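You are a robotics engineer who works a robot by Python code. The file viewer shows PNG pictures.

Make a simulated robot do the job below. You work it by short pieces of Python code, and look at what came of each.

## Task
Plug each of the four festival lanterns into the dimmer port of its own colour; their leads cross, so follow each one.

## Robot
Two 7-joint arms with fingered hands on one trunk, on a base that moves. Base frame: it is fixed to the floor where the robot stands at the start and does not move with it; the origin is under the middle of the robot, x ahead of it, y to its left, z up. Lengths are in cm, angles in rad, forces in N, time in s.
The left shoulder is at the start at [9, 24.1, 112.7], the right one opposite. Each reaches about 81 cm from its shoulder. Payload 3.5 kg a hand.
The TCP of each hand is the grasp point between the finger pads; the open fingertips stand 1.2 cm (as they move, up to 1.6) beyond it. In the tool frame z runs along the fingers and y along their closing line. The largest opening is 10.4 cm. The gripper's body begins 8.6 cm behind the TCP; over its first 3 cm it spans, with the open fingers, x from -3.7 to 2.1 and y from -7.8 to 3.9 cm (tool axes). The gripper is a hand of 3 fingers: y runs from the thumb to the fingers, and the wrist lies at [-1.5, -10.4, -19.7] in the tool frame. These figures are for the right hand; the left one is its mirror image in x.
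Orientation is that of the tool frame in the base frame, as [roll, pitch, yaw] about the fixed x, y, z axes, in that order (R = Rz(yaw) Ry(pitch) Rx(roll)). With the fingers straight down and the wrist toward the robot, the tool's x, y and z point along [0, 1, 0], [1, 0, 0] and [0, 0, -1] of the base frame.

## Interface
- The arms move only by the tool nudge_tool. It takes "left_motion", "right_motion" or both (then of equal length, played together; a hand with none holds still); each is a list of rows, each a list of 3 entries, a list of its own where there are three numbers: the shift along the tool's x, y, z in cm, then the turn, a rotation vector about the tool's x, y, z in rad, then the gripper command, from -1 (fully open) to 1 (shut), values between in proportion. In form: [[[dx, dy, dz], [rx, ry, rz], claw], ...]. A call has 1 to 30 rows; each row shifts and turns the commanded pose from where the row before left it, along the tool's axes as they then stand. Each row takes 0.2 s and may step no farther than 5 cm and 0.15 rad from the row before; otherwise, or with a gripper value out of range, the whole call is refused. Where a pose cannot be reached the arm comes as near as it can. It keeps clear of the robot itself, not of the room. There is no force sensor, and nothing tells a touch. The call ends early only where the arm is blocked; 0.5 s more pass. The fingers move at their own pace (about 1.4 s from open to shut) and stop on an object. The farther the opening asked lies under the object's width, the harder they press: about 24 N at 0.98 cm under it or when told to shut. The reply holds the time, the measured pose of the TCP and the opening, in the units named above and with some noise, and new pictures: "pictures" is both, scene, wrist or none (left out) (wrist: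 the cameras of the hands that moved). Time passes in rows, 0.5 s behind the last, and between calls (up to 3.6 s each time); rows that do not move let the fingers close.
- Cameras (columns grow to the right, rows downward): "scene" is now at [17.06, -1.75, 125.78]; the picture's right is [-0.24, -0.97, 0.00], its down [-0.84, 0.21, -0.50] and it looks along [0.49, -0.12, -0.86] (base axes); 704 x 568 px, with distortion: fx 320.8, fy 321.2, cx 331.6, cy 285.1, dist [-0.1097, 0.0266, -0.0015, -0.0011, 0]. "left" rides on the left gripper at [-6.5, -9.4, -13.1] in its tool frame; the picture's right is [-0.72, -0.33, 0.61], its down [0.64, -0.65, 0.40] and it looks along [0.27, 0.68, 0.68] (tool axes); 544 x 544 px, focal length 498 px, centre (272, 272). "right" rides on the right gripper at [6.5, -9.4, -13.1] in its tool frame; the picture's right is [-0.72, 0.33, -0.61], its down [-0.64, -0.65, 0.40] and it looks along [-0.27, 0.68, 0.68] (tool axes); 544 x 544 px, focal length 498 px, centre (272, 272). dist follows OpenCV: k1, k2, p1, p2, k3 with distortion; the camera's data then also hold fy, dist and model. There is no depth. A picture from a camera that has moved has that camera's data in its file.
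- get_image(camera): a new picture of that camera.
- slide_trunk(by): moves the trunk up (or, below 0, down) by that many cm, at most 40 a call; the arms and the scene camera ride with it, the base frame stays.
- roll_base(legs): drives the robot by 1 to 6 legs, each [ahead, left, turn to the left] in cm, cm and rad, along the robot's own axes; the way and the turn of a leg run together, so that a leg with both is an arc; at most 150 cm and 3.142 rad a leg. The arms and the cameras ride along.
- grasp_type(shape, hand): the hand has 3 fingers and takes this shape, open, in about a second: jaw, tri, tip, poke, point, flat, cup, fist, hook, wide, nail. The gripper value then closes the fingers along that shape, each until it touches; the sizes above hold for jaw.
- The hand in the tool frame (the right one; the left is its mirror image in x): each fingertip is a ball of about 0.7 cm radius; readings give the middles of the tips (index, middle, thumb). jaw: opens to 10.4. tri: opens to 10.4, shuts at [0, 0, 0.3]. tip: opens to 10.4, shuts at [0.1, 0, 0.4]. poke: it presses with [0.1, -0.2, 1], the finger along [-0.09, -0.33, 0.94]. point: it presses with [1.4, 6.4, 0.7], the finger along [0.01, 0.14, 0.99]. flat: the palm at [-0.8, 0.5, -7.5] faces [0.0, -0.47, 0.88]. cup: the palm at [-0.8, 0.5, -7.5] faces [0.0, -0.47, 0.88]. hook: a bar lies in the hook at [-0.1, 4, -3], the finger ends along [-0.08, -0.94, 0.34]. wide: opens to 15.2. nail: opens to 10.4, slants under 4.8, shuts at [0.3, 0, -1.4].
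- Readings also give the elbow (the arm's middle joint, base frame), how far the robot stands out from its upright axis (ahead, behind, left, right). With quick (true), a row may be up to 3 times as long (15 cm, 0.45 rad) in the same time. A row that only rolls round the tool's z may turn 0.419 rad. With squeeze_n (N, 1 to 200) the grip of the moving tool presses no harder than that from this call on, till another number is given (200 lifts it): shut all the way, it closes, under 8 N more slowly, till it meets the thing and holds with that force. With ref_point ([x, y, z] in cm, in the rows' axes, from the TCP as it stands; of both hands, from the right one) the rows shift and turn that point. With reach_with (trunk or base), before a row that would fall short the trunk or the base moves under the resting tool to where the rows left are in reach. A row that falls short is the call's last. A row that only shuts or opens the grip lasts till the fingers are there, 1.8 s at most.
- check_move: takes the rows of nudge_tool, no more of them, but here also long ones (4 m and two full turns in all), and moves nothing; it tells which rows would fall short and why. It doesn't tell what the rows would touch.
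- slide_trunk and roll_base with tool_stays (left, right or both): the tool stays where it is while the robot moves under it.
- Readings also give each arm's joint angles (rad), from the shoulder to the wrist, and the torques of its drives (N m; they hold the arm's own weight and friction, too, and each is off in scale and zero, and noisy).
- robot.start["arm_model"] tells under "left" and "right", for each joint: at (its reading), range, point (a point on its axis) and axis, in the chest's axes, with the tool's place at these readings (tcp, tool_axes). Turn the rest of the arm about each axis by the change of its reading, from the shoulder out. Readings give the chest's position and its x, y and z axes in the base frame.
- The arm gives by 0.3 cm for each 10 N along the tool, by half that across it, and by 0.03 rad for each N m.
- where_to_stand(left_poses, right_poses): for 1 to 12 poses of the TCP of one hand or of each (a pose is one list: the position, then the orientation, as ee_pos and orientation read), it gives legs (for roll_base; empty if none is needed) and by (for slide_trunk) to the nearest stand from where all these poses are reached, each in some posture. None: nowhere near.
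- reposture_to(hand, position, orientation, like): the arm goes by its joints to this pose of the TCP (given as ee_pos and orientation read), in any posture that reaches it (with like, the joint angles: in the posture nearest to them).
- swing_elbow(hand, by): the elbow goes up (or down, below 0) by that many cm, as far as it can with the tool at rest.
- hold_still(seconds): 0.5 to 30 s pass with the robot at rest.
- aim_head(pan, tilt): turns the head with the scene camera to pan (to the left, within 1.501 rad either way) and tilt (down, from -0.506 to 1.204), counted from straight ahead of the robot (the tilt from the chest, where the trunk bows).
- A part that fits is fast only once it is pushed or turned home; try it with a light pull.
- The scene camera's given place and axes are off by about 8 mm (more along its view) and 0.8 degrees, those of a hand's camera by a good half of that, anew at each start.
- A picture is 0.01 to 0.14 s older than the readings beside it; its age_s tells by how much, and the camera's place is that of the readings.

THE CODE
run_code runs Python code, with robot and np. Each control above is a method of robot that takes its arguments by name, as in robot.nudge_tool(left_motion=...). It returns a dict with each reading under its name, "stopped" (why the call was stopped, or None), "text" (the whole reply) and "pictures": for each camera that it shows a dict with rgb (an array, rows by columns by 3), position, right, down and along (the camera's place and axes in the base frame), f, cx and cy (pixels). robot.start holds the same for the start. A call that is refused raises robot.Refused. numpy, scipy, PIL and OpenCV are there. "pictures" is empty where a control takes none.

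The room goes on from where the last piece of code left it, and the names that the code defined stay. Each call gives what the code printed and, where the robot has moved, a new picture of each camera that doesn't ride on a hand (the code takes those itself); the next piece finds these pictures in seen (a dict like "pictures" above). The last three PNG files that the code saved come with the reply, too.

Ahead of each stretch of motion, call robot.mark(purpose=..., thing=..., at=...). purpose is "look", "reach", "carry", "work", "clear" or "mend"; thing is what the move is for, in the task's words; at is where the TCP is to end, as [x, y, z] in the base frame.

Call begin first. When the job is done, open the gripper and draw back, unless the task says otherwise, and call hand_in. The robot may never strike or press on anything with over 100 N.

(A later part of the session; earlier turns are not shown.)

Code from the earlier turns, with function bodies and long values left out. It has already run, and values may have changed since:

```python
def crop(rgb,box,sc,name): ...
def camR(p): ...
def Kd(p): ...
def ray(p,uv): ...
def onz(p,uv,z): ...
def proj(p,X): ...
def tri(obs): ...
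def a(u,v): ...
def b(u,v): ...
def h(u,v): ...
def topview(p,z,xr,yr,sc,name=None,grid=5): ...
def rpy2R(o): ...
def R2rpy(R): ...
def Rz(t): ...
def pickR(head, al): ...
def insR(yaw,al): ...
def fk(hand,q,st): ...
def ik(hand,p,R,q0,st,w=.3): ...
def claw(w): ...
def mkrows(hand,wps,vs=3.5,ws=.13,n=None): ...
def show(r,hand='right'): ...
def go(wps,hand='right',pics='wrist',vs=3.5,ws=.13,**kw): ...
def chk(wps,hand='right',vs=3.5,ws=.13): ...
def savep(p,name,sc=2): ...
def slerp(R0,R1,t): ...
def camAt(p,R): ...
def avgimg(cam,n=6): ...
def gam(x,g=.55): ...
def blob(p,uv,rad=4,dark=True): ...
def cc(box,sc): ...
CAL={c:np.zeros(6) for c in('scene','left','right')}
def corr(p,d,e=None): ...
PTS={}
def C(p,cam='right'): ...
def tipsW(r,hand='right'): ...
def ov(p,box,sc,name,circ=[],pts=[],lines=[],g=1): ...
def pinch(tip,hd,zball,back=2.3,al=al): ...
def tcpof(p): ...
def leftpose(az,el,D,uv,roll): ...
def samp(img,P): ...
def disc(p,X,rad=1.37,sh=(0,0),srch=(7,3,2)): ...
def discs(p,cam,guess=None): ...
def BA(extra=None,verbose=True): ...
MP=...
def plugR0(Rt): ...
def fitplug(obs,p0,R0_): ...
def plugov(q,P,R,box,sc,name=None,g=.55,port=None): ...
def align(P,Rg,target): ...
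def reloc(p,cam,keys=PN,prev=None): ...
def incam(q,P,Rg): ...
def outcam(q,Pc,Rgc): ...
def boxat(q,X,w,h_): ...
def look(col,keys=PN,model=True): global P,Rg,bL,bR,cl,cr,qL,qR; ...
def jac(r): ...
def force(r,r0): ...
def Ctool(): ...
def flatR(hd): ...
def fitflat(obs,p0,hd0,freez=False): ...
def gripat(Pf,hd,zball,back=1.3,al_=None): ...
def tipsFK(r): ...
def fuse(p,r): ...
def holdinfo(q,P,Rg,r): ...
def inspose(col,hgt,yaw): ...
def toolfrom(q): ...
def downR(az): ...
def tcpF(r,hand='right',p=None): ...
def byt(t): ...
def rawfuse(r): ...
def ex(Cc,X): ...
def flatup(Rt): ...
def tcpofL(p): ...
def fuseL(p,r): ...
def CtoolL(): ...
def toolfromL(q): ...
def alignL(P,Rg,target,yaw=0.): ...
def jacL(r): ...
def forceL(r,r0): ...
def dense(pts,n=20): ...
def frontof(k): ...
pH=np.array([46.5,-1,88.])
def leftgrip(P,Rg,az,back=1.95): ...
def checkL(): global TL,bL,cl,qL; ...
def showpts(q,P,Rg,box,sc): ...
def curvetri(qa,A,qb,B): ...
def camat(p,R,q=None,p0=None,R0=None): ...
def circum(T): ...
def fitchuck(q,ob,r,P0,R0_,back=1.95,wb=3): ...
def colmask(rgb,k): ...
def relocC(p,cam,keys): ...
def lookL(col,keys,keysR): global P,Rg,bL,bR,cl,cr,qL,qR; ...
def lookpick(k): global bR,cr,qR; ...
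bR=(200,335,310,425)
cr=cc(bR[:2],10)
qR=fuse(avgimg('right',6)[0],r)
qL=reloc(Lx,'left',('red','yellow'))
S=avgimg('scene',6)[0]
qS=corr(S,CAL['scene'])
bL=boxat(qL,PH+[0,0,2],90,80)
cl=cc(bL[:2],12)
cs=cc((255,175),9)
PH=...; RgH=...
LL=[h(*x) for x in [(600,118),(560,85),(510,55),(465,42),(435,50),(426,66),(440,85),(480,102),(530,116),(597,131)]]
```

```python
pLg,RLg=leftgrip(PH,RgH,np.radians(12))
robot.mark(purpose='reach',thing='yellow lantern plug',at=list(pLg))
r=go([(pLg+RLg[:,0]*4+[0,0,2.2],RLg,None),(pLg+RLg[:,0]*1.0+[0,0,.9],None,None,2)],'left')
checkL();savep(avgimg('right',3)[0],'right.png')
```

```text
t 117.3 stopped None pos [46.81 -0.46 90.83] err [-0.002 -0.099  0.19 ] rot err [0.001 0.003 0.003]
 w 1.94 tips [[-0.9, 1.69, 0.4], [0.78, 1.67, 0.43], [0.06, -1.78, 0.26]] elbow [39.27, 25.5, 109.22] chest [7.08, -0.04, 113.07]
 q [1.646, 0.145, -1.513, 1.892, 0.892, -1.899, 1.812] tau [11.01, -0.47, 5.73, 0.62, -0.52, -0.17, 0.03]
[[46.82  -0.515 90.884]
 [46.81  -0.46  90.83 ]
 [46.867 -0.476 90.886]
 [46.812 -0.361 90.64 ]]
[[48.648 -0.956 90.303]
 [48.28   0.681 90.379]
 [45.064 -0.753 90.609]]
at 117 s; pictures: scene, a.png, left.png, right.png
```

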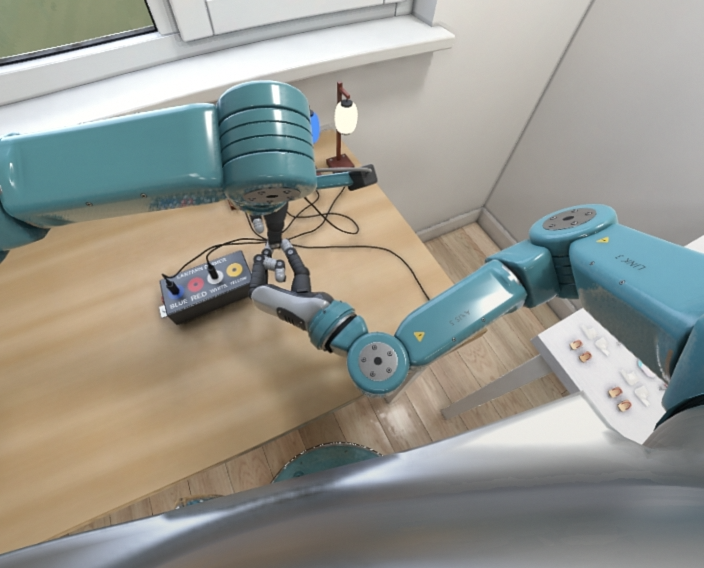

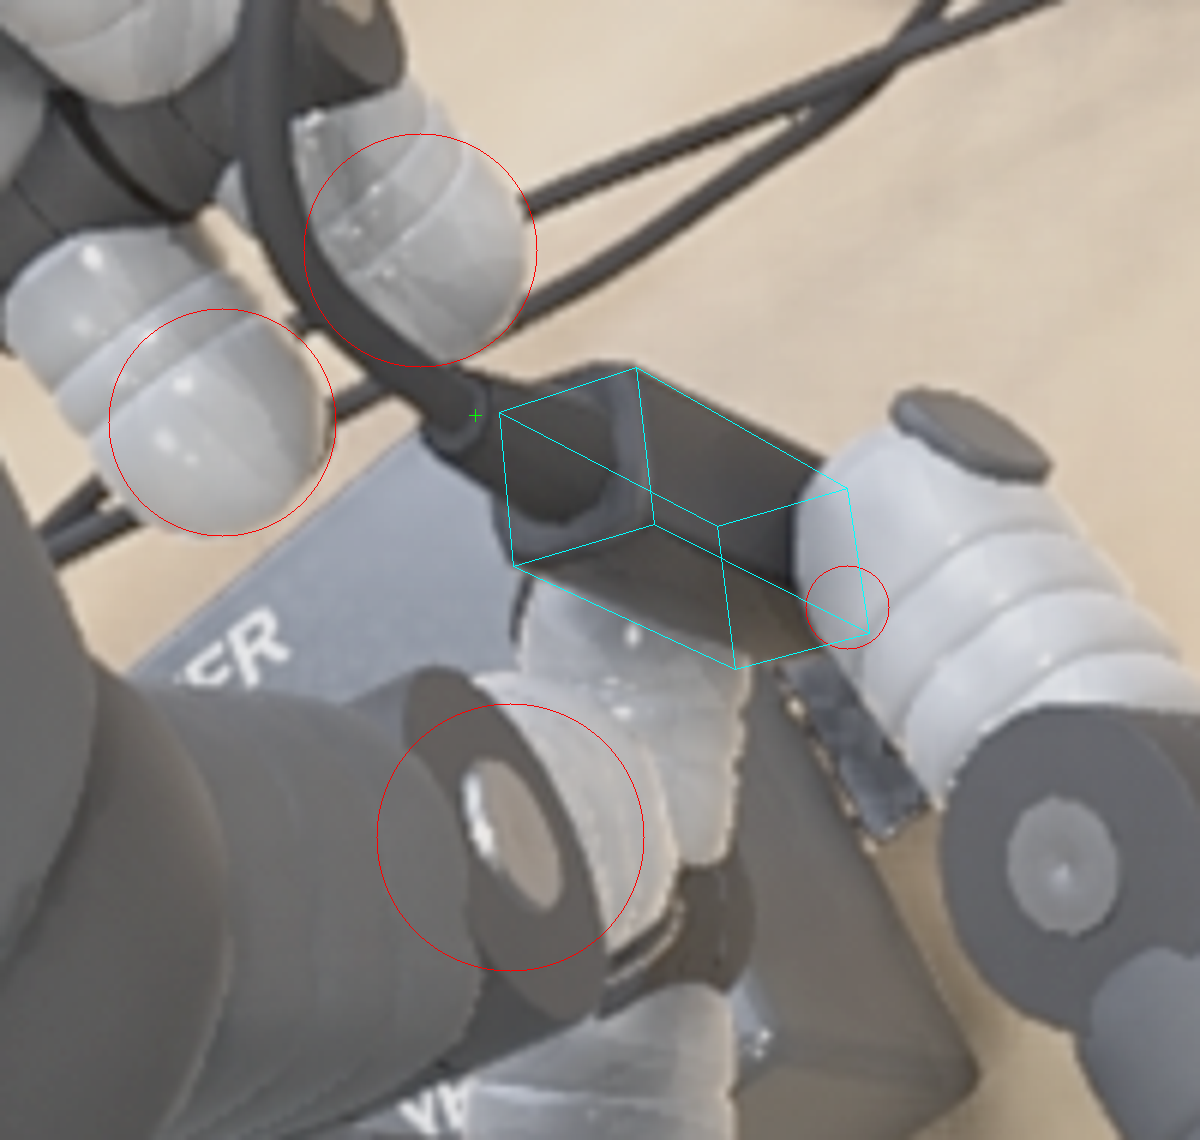

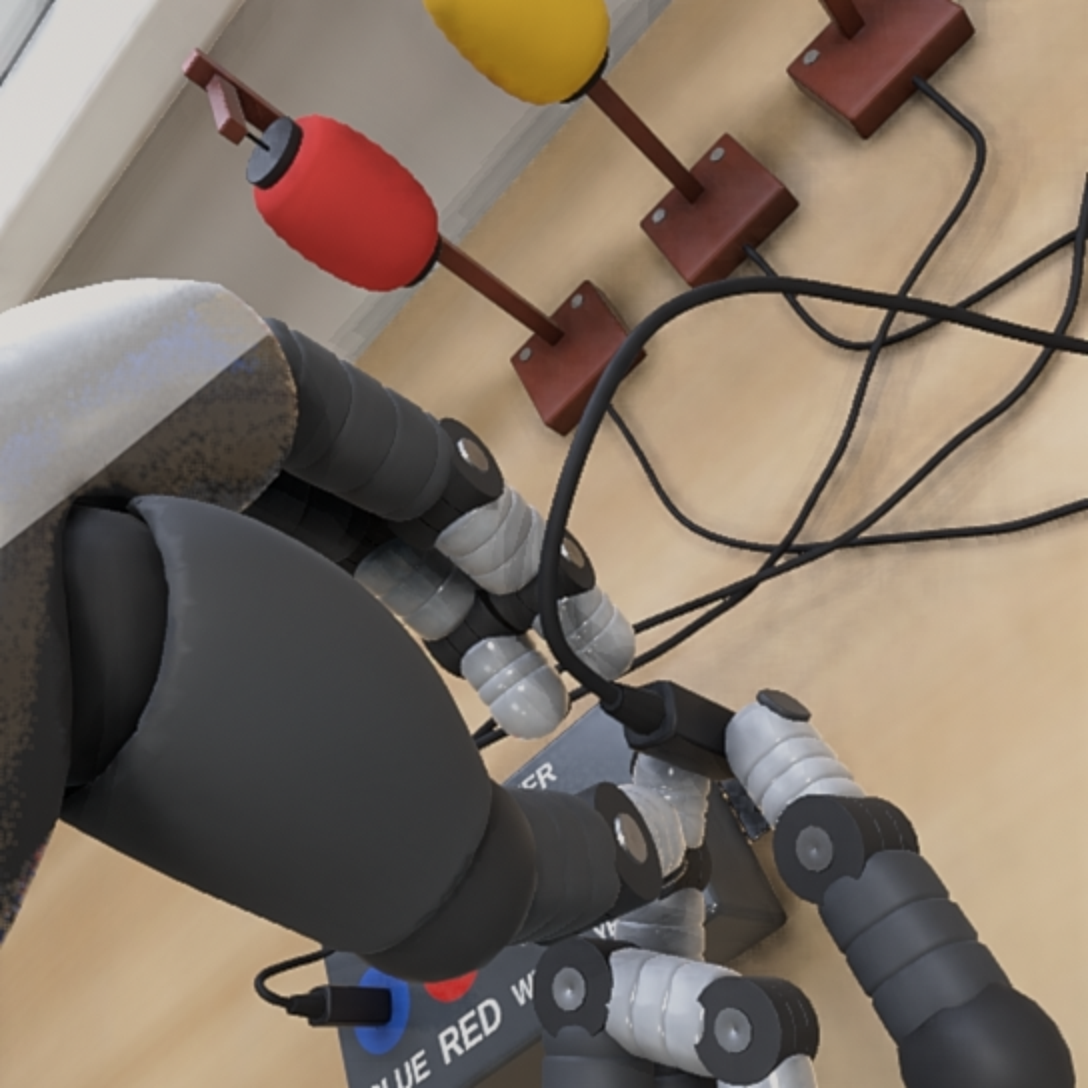

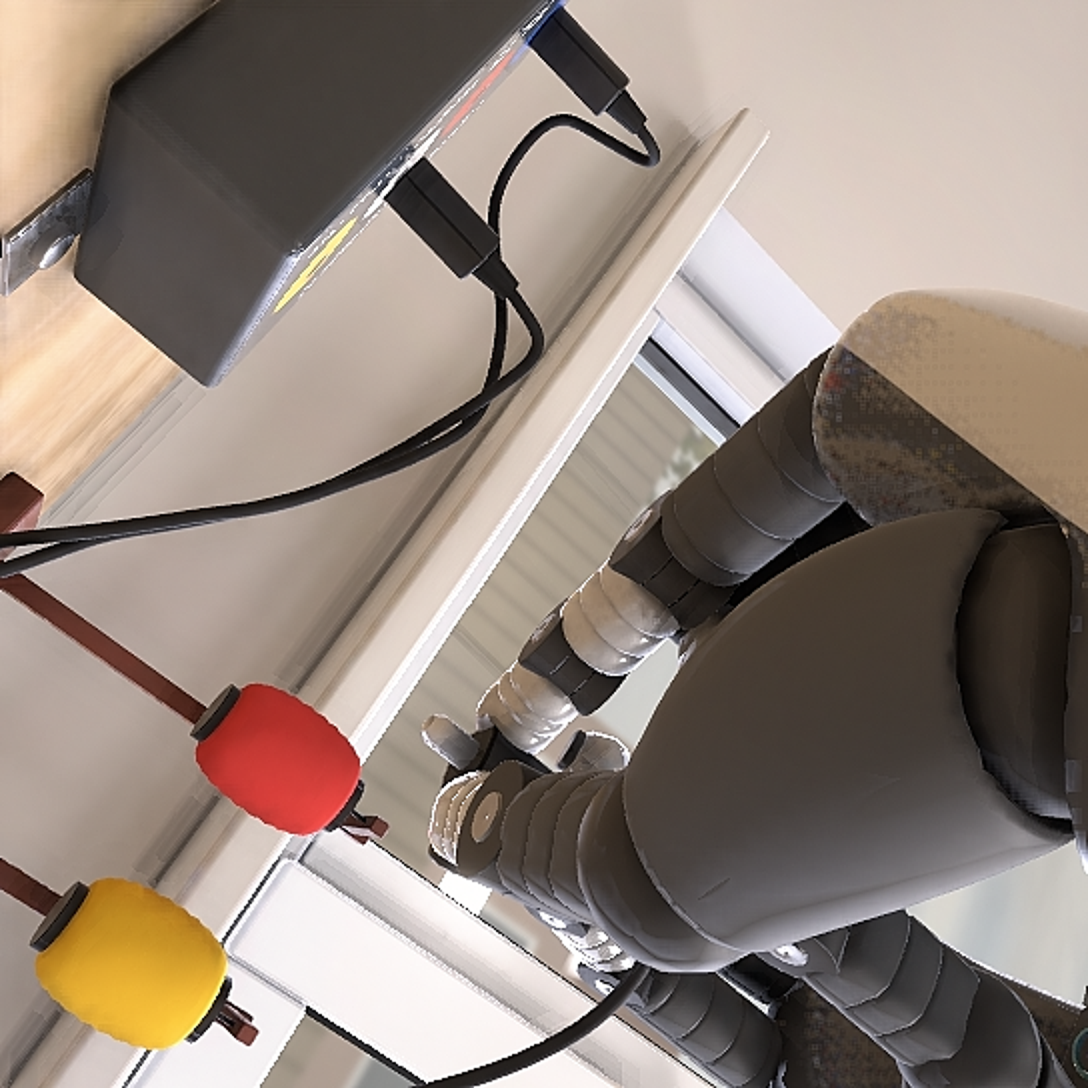

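```python
r=go([(pLg+[0,.1,-.12],None,None,2),(None,None,1.,1),(None,None,1.,2)],'left',squeeze_n=12)
checkL();print(r['right_grip_width'],r['right_fingertips'])
```

```text
t 119.5 stopped None pos [46.96 -1.25 89.65] err [-0.06  -0.012  0.091] rot err [-0.002  0.002  0.002]
 w 0.24 tips [[-0.89, 0.91, 0.35], [0.81, 0.21, 0.27], [-0.03, -1.01, 0.27]] elbow [39.35, 25.07, 109.54] chest [7.06, -0.06, 113.07]
 q [1.667, 0.122, -1.573, 1.859, 0.902, -1.845, 1.843] tau [10.72, -1.17, 5.51, 1.02, -0.29, -0.08, 0.1]
[[47.014 -1.201 89.648]
 [46.96  -1.25  89.65 ]
 [47.057 -1.256 89.665]
 [47.02  -1.238 89.559]]
[[48.072 -1.895 89.2  ]
 [47.038 -0.387 89.405]
 [46.02  -1.463 89.389]]
0.25 [[0.12, 0.92, 0.53], [-0.79, -0.19, -5.79], [-0.02, -1.22, 0.32]]
at 119 s; pictures: scene, a.png, left.png
```

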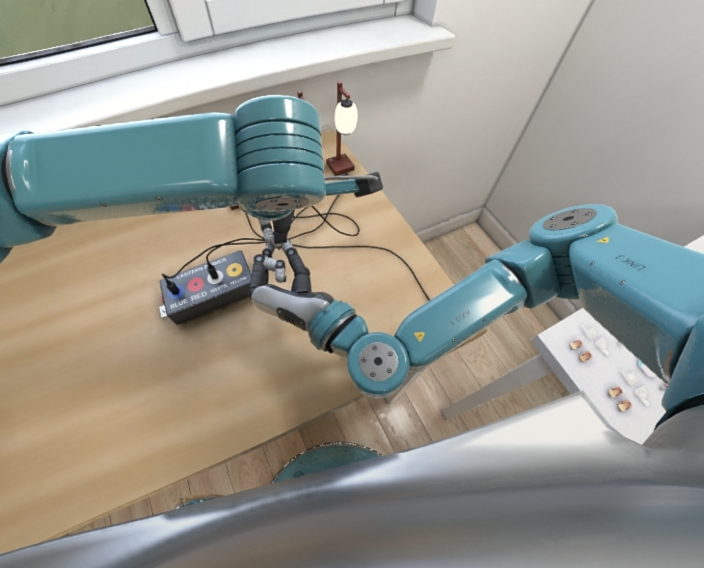

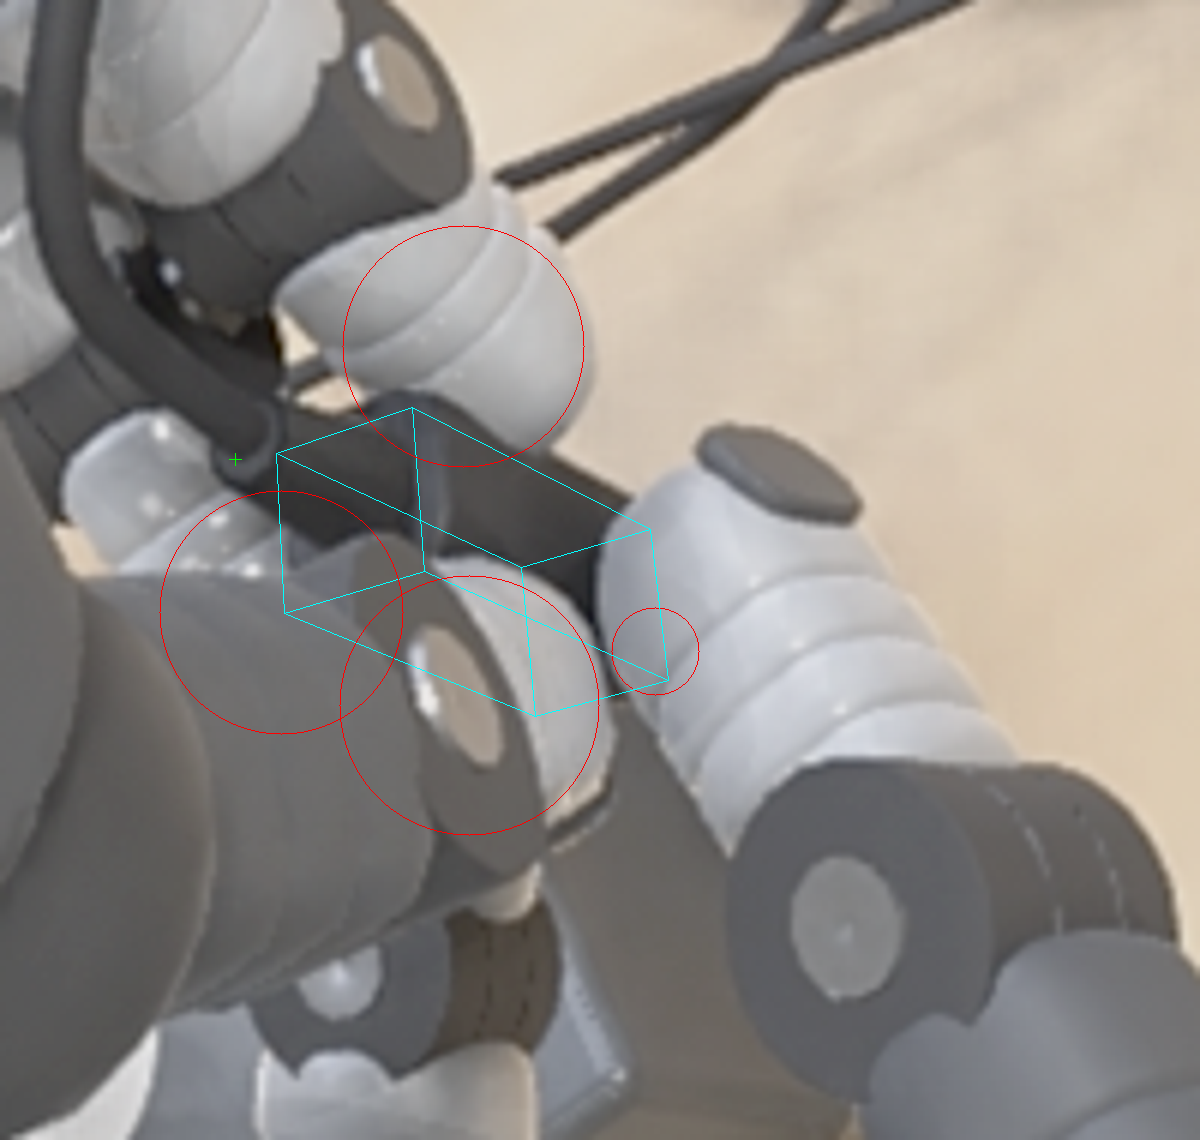

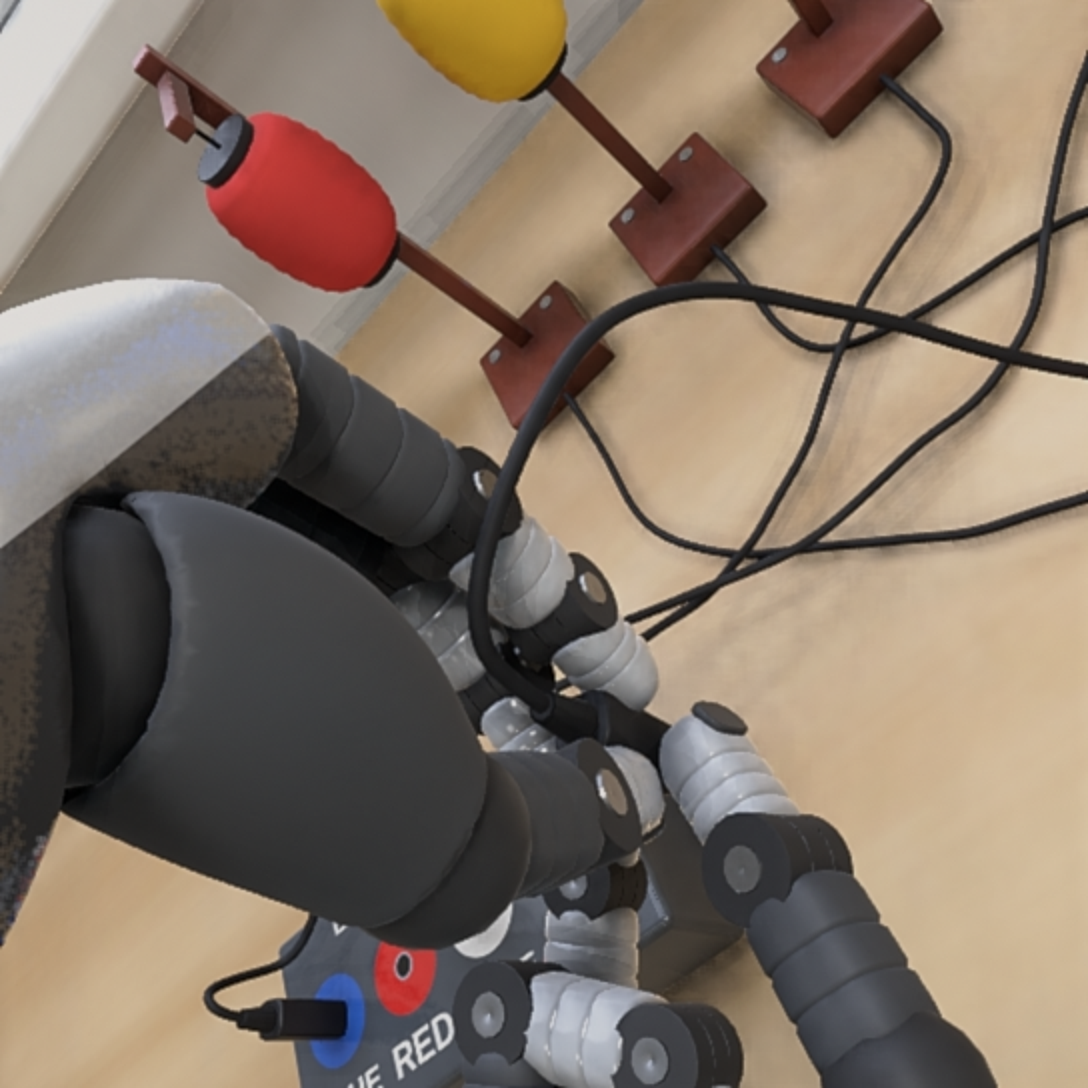

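```python
pV=np.array([43.,-3,85]);RV=insR(np.radians(8),np.radians(25))
robot.mark(purpose='clear',thing='yellow lantern plug (right hand lets go)',at=list(pV))
r=go([(None,None,claw(2.2),1),(pH+[-2.6,0,-.7],None,None,2),(pV,RV,None,4)],'right')
Lx,_=avgimg('left',4);qL=fuseL(Lx,r);pr=avgimg('right',4)[0];qR=relocC(pr,'right',('red','yellow'))
print(r['left_fingertips'])
bL=(240,310,370,420);cl=cc(bL[:2],8);plugov(qL,PH,RgH,bL,8,'b.png');showpts(qL,PH,RgH,bL,8)
savep(qR,'right.png')
```

```text
t 122.2 stopped None pos [42.87 -3.03 84.91] err [-0.13 -0.03 -0.09] rot err [-0.     0.001  0.002]
 w 1.95 tips [[-0.02, 1.81, 0.5], [-0.89, -0.36, -4.75], [-0.02, -1.86, 0.31]] elbow [30.37, -42.79, 101.91] chest [7.05, 0.08, 113.24]
 q [1.342, 0.75, -1.95, 2.374, -0.428, -0.899, 0.258] tau [9.37, 1.03, 4.39, 3.29, -0.56, 0.02, 0.17]
[[47.    -1.204 89.644]
 [46.94  -1.25  89.63 ]
 [47.044 -1.286 89.6  ]
 [47.02  -1.238 89.559]]
right relocC [-0.053  0.009  0.029] [-0.1  0.1  0.  -0.1]
[[-0.89, 0.88, 0.48], [0.89, 0.23, 0.35], [0.09, -1.08, 0.23]]
tip [819. 639.]; ball [788. 625.]; FL [628. 712.]; FR [805. 664.]; FLb [610. 514.]; FRb [782. 462.]; RL [293. 575.]; RR [479. 518.]; RLb [283. 361.]; RRb [464. 300.]; relief [228. 369.];
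at 122 s; pictures: scene, b.png, right.png
```

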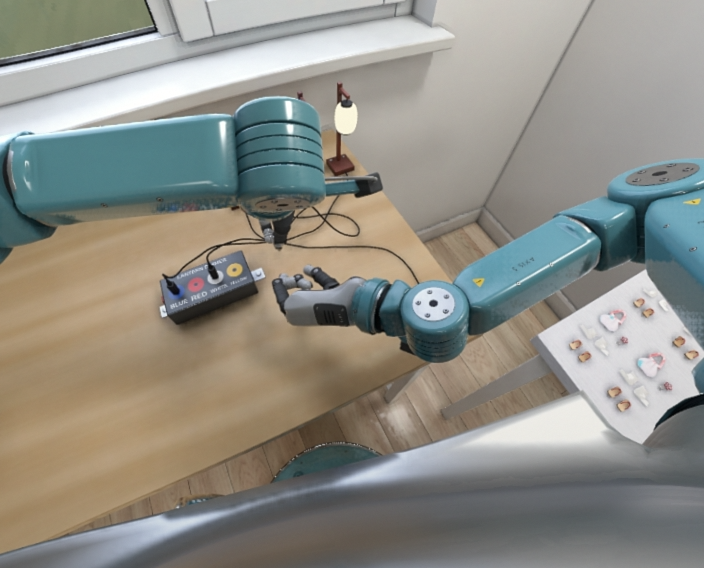

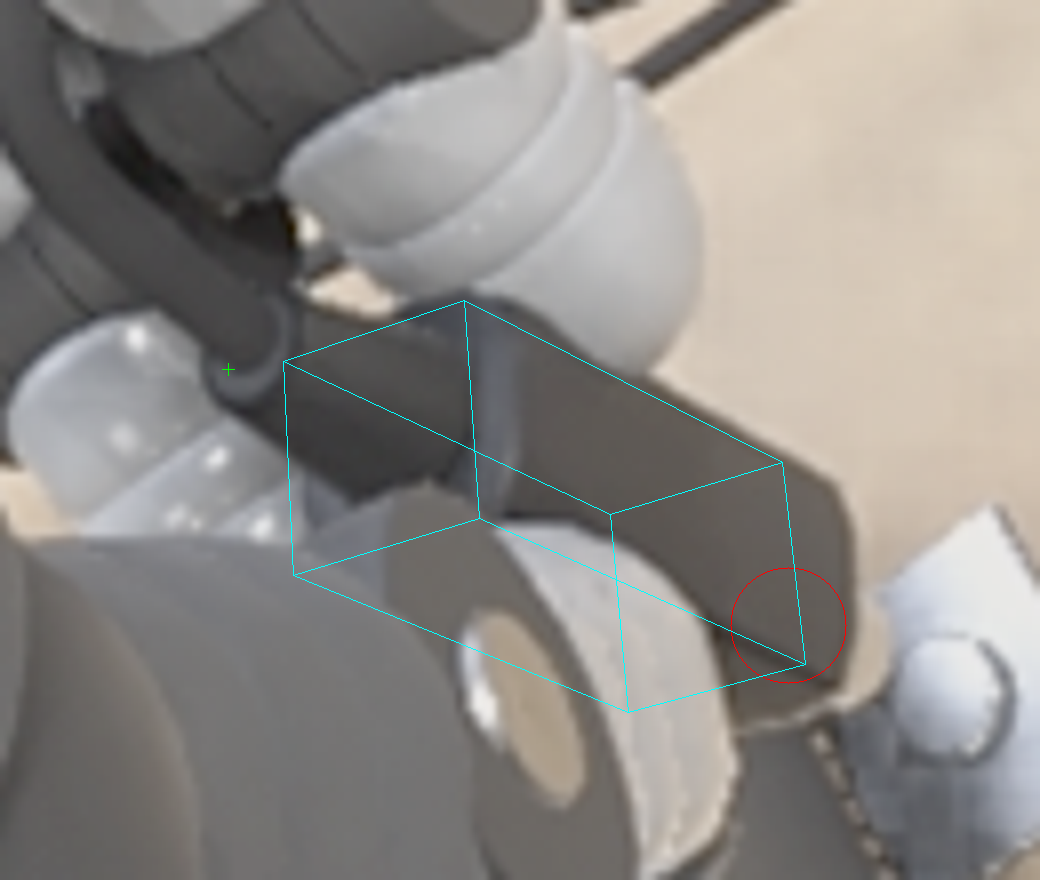

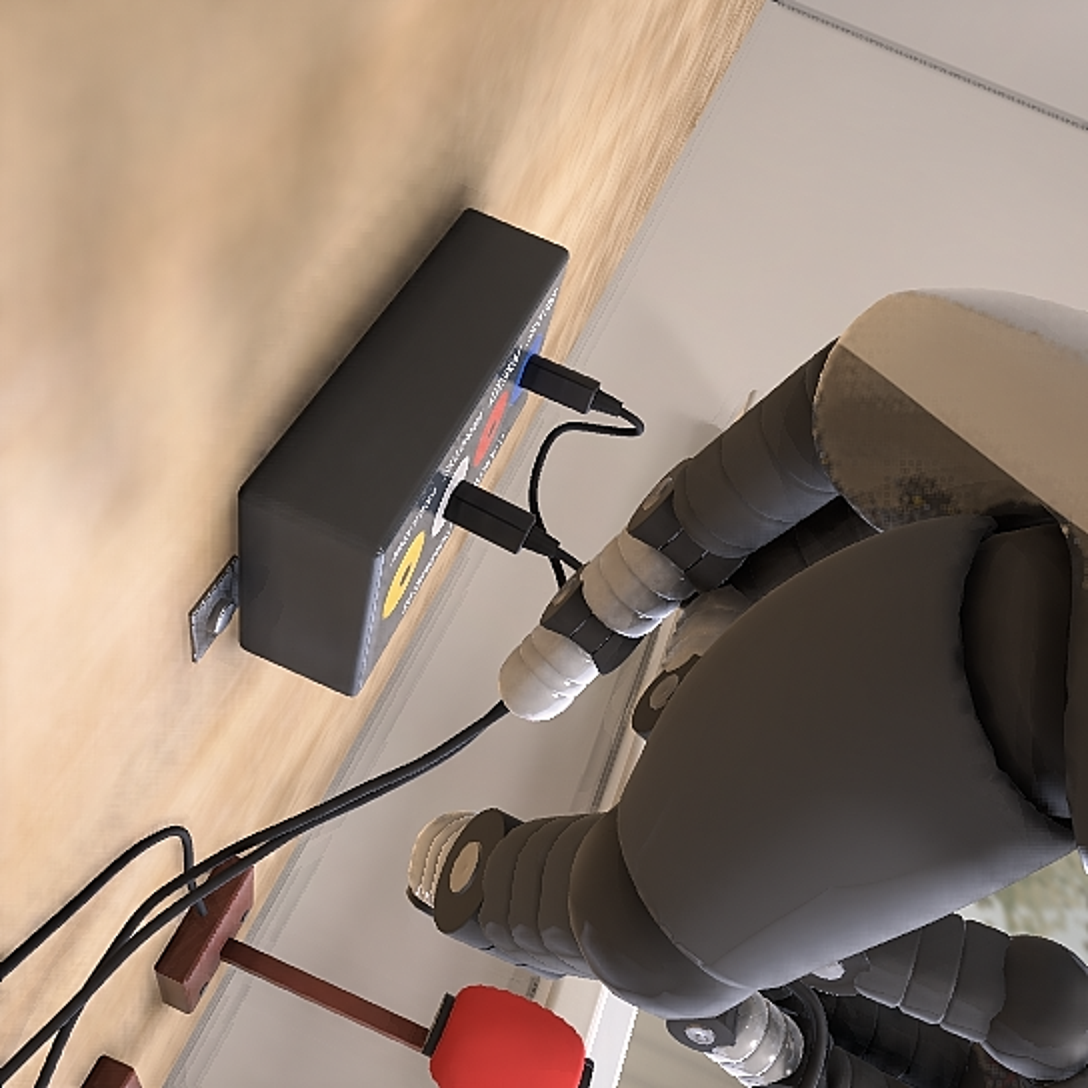

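```python
P,Rg=fitchuck(qL,{'relief':cl(248,347),'RRb':cl(510,305),'FRb':cl(838,485),'FR':cl(838,688),'ball':cl(833,645)},r,PH,RgH,wb=10)
print(P,Rg);HOLDL=incam(qL,P,Rg)
port=PTS['Pyellow']
wp=[alignL(P,Rg,np.array(t),np.radians(y))+(None,) for t,y in [((48.3,3,85.8),-30),((49.3,6.2,83.5),-53),(port+[0,0,.8],-55)]]
robot.mark(purpose='carry',thing='yellow lantern plug to the yellow port',at=list(wp[-1][0]))
r=go(wp,'left',vs=3.2)
lookL('yellow',('blue','red','yellow'),('red','yellow'));savep(qL,'left.png');showpts(qR,P,Rg,bR,10);showpts(qL,P,Rg,bL,8)
```

```text
res [ 0.7  0.4 -0.5 -0.5 -0.  -0.  -0.3  0.4  0.3 -0.   0.6 -0.2  0.7  0.1  0.2  0.5]
[46.893 -1.367 87.358] [[-0.956  0.277 -0.091]
 [ 0.275  0.961  0.033]
 [ 0.096  0.007 -0.995]]
t 124.9 stopped None pos [49.61  7.11 84.09] err [-0.198 -0.014  0.079] rot err [-0.001  0.001 -0.002]
 w 0.14 tips [[-1.0, 0.82, 0.51], [0.89, 0.17, 0.3], [0.1, -1.04, 0.2]] elbow [33.09, 42.07, 109.18] chest [7.09, 0.01, 112.92]
 q [1.649, 0.719, -1.758, 2.039, 0.852, -0.841, 0.838] tau [9.9, 0.15, 5.7, 1.19, -0.03, 0.34, 0.07]
right relocC [ 0.016 -0.024  0.055] [-0.   0.2  0.  -0.2]
left reloc [ 0.028 -0.062  0.01 ] {'yellow': np.float64(0.84)} [ 0. -0.]
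tip-port [-0.166 -0.078  0.815] axis [ 0.001 -0.004 -1.   ]
tip [321. 356.]; ball [366. 375.]; FL [505. 400.]; FR [525. 322.]; FLb [440. 530.]; FRb [458. 455.]; RL [900. 574.]; RR [932. 501.]; RLb [841. 708.]; RRb [872. 638.]; relief [1049.  677.]; 
tip [772. 573.]; ball [740. 557.]; FL [563. 628.]; FR [740. 603.]; FLb [569. 427.]; FRb [742. 397.]; RL [216. 468.]; RR [398. 435.]; RLb [232. 252.]; RRb [410. 213.]; relief [157. 262.];
at 125 s; pictures: scene, a.png, b.png, left.png
```

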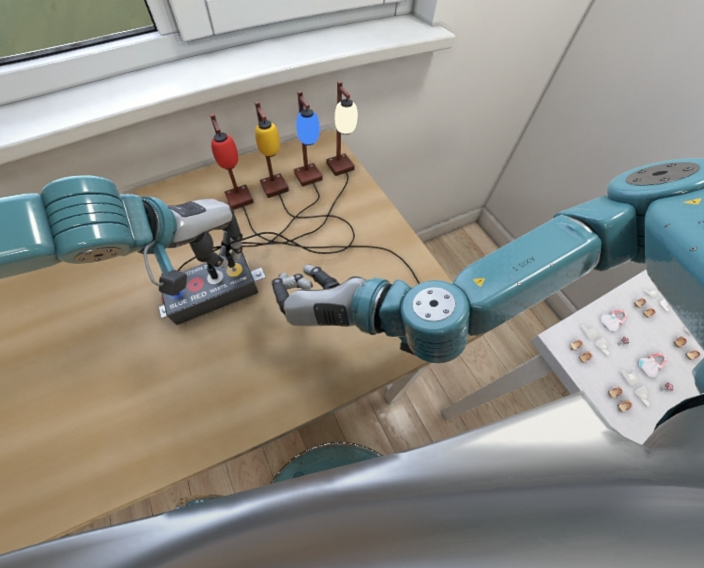

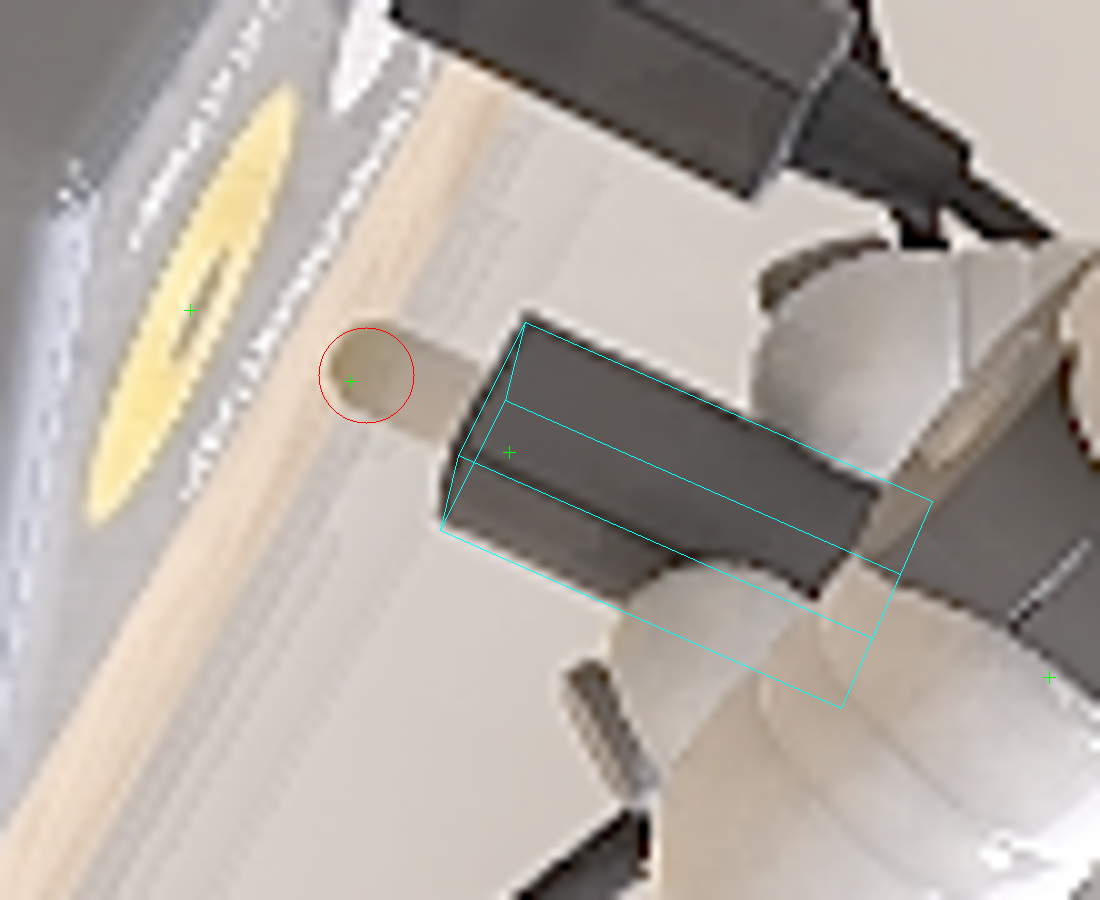

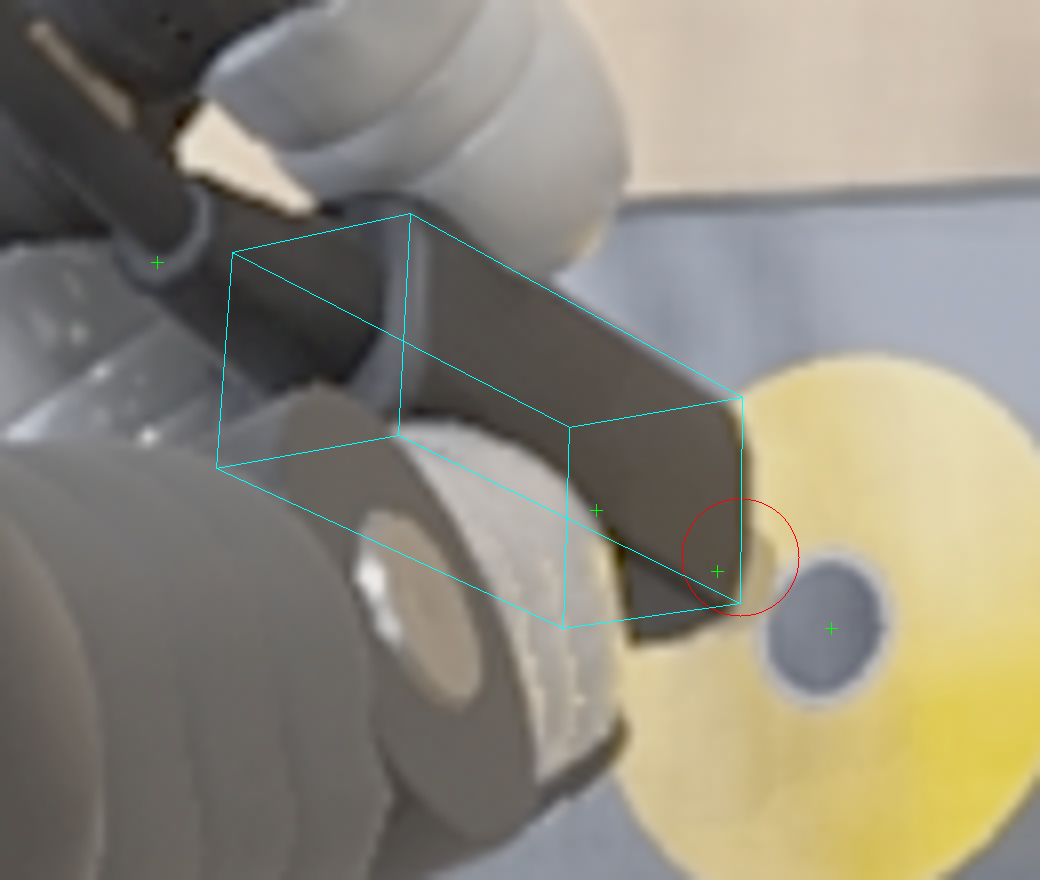

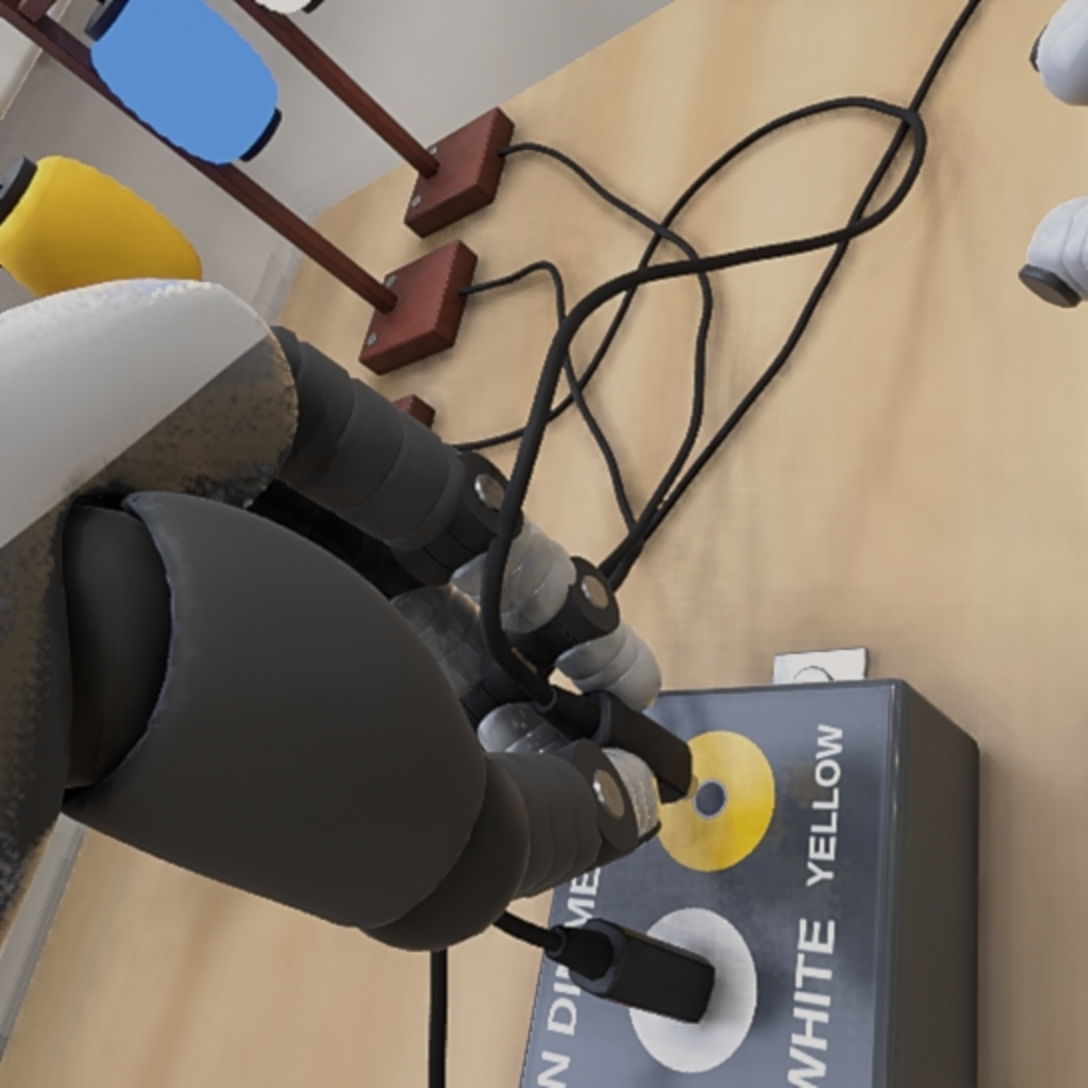

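```python
P,Rg=fitplug([(qR,{'ball':cr(375,369),'FR':cr(530,313),'FRb':cr(457,448),'FLb':cr(440,518)}),(qL,{'relief':cl(162,232),'RRb':cl(420,200),'FRb':cl(735,405),'FR':cl(733,612),'ball':cl(720,570)})],P,Rg)
print(P+Rg@MP['tip']-port,Rg[:,2]);HOLDL=incam(qL,P,Rg)
plugov(qR,P,Rg,bR,10,'a.png',port=port);plugov(qL,P,Rg,bL,8,'b.png',port=port)
```

```text
res [-0.2  0.1  0.2  0.8  0.1  0.3  0.3  0.8  0.5  0.2 -0.4 -0.2  0.2  0.4 -0.3 -0.   1.   0.5]
[-0.141  0.026  0.832] [ 0.007  0.045 -0.999]
at 125 s; pictures: a.png, b.png
```

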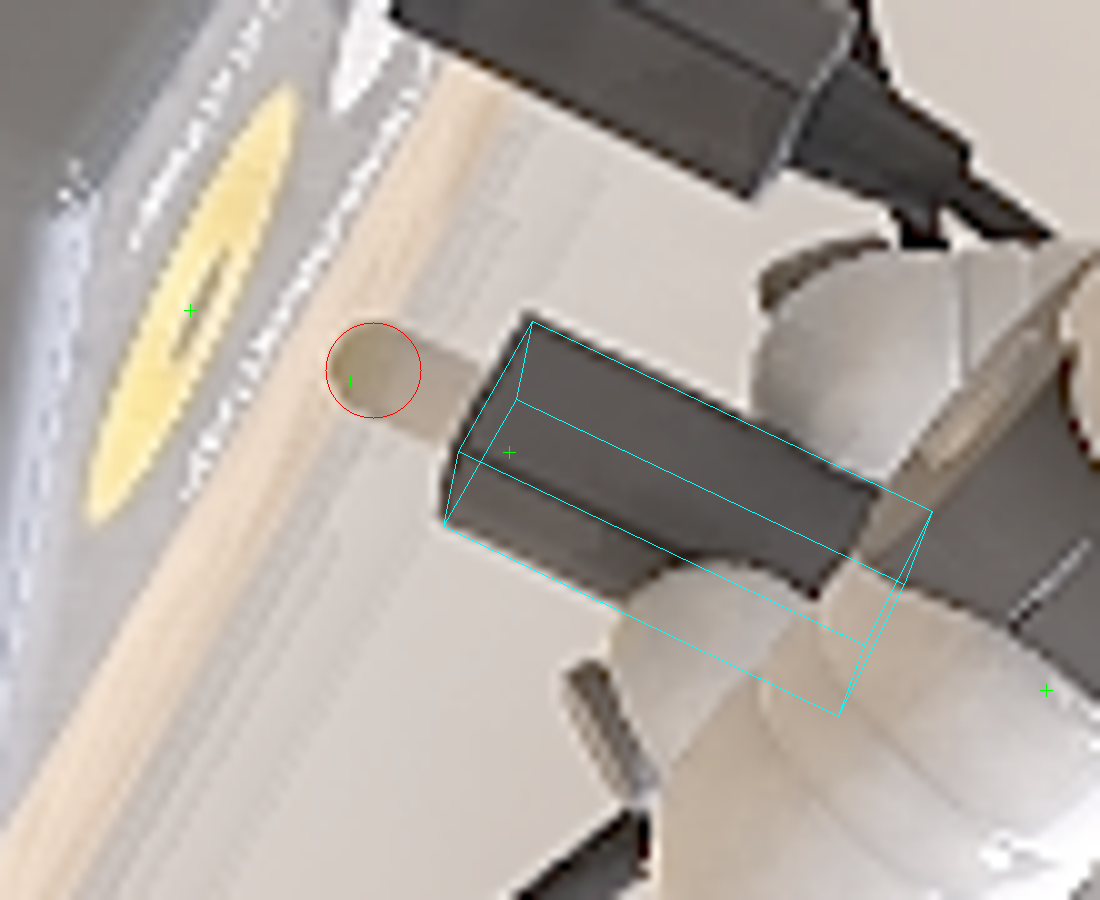

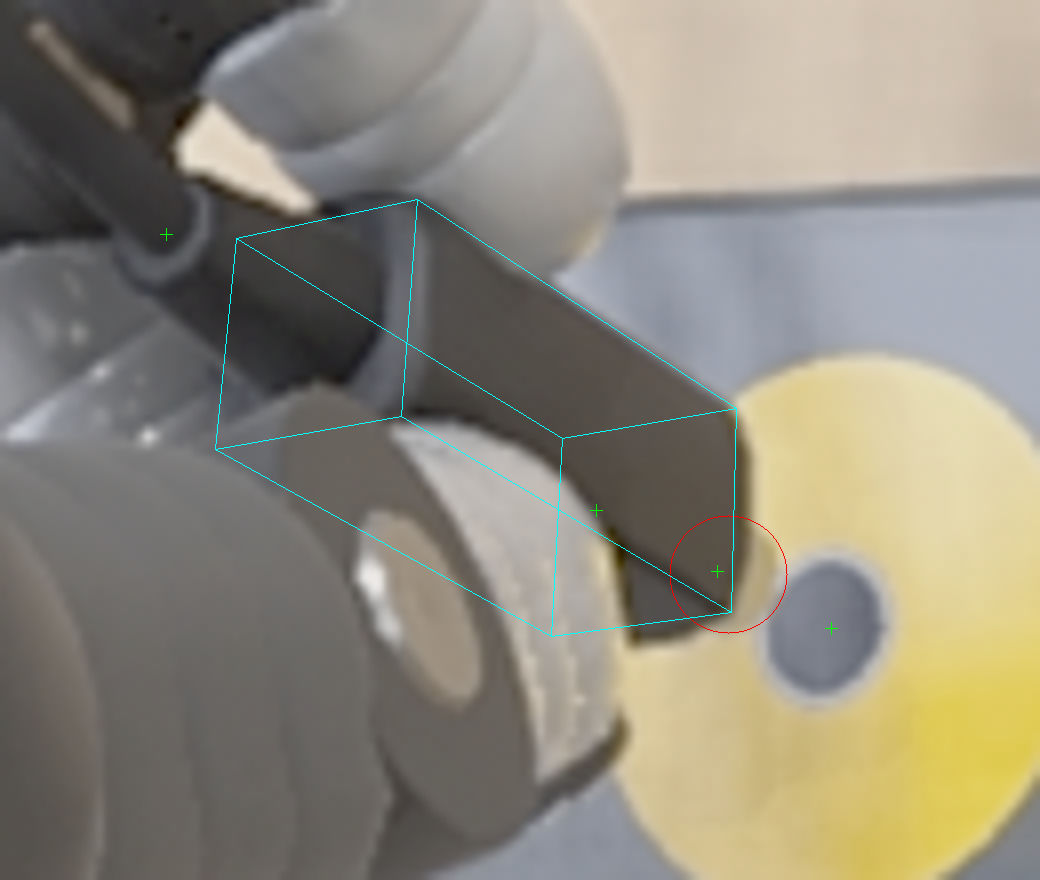

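```python
p1,R1=alignL(P,Rg,port+[0,0,.15])
robot.mark(purpose='work',thing='yellow lantern plug into the yellow port',at=list(p1+[0,0,-1.1]))
r=go([(p1,R1,None,2)],'left');rrefL=r;c0=p1.copy()
lookL('yellow',('yellow',),('red','yellow'))
```

```text
t 125.7 stopped None pos [49.9   7.06 83.57] err [-0.073 -0.182  0.253] rot err [ 0.003  0.007 -0.004]
 w 0.13 tips [[-1.0, 0.82, 0.51], [0.89, 0.17, 0.3], [0.1, -1.04, 0.2]] elbow [32.81, 42.16, 108.49] chest [7.11, 0.0, 112.91]
 q [1.625, 0.74, -1.756, 2.018, 0.859, -0.777, 0.822] tau [11.09, 0.79, 5.89, 0.77, -0.08, 0.42, 0.05]
right relocC [ 0.07  -0.062  0.194] [-0.4  0.5  0.4 -0.4]
left reloc [-0.075  0.06  -0.004] {'yellow': np.float64(0.74)} [-0.  0.]
tip-port [-0.007  0.031  0.323] axis [-0.005  0.002 -1.   ]
at 126 s; pictures: scene, a.png, b.png
```

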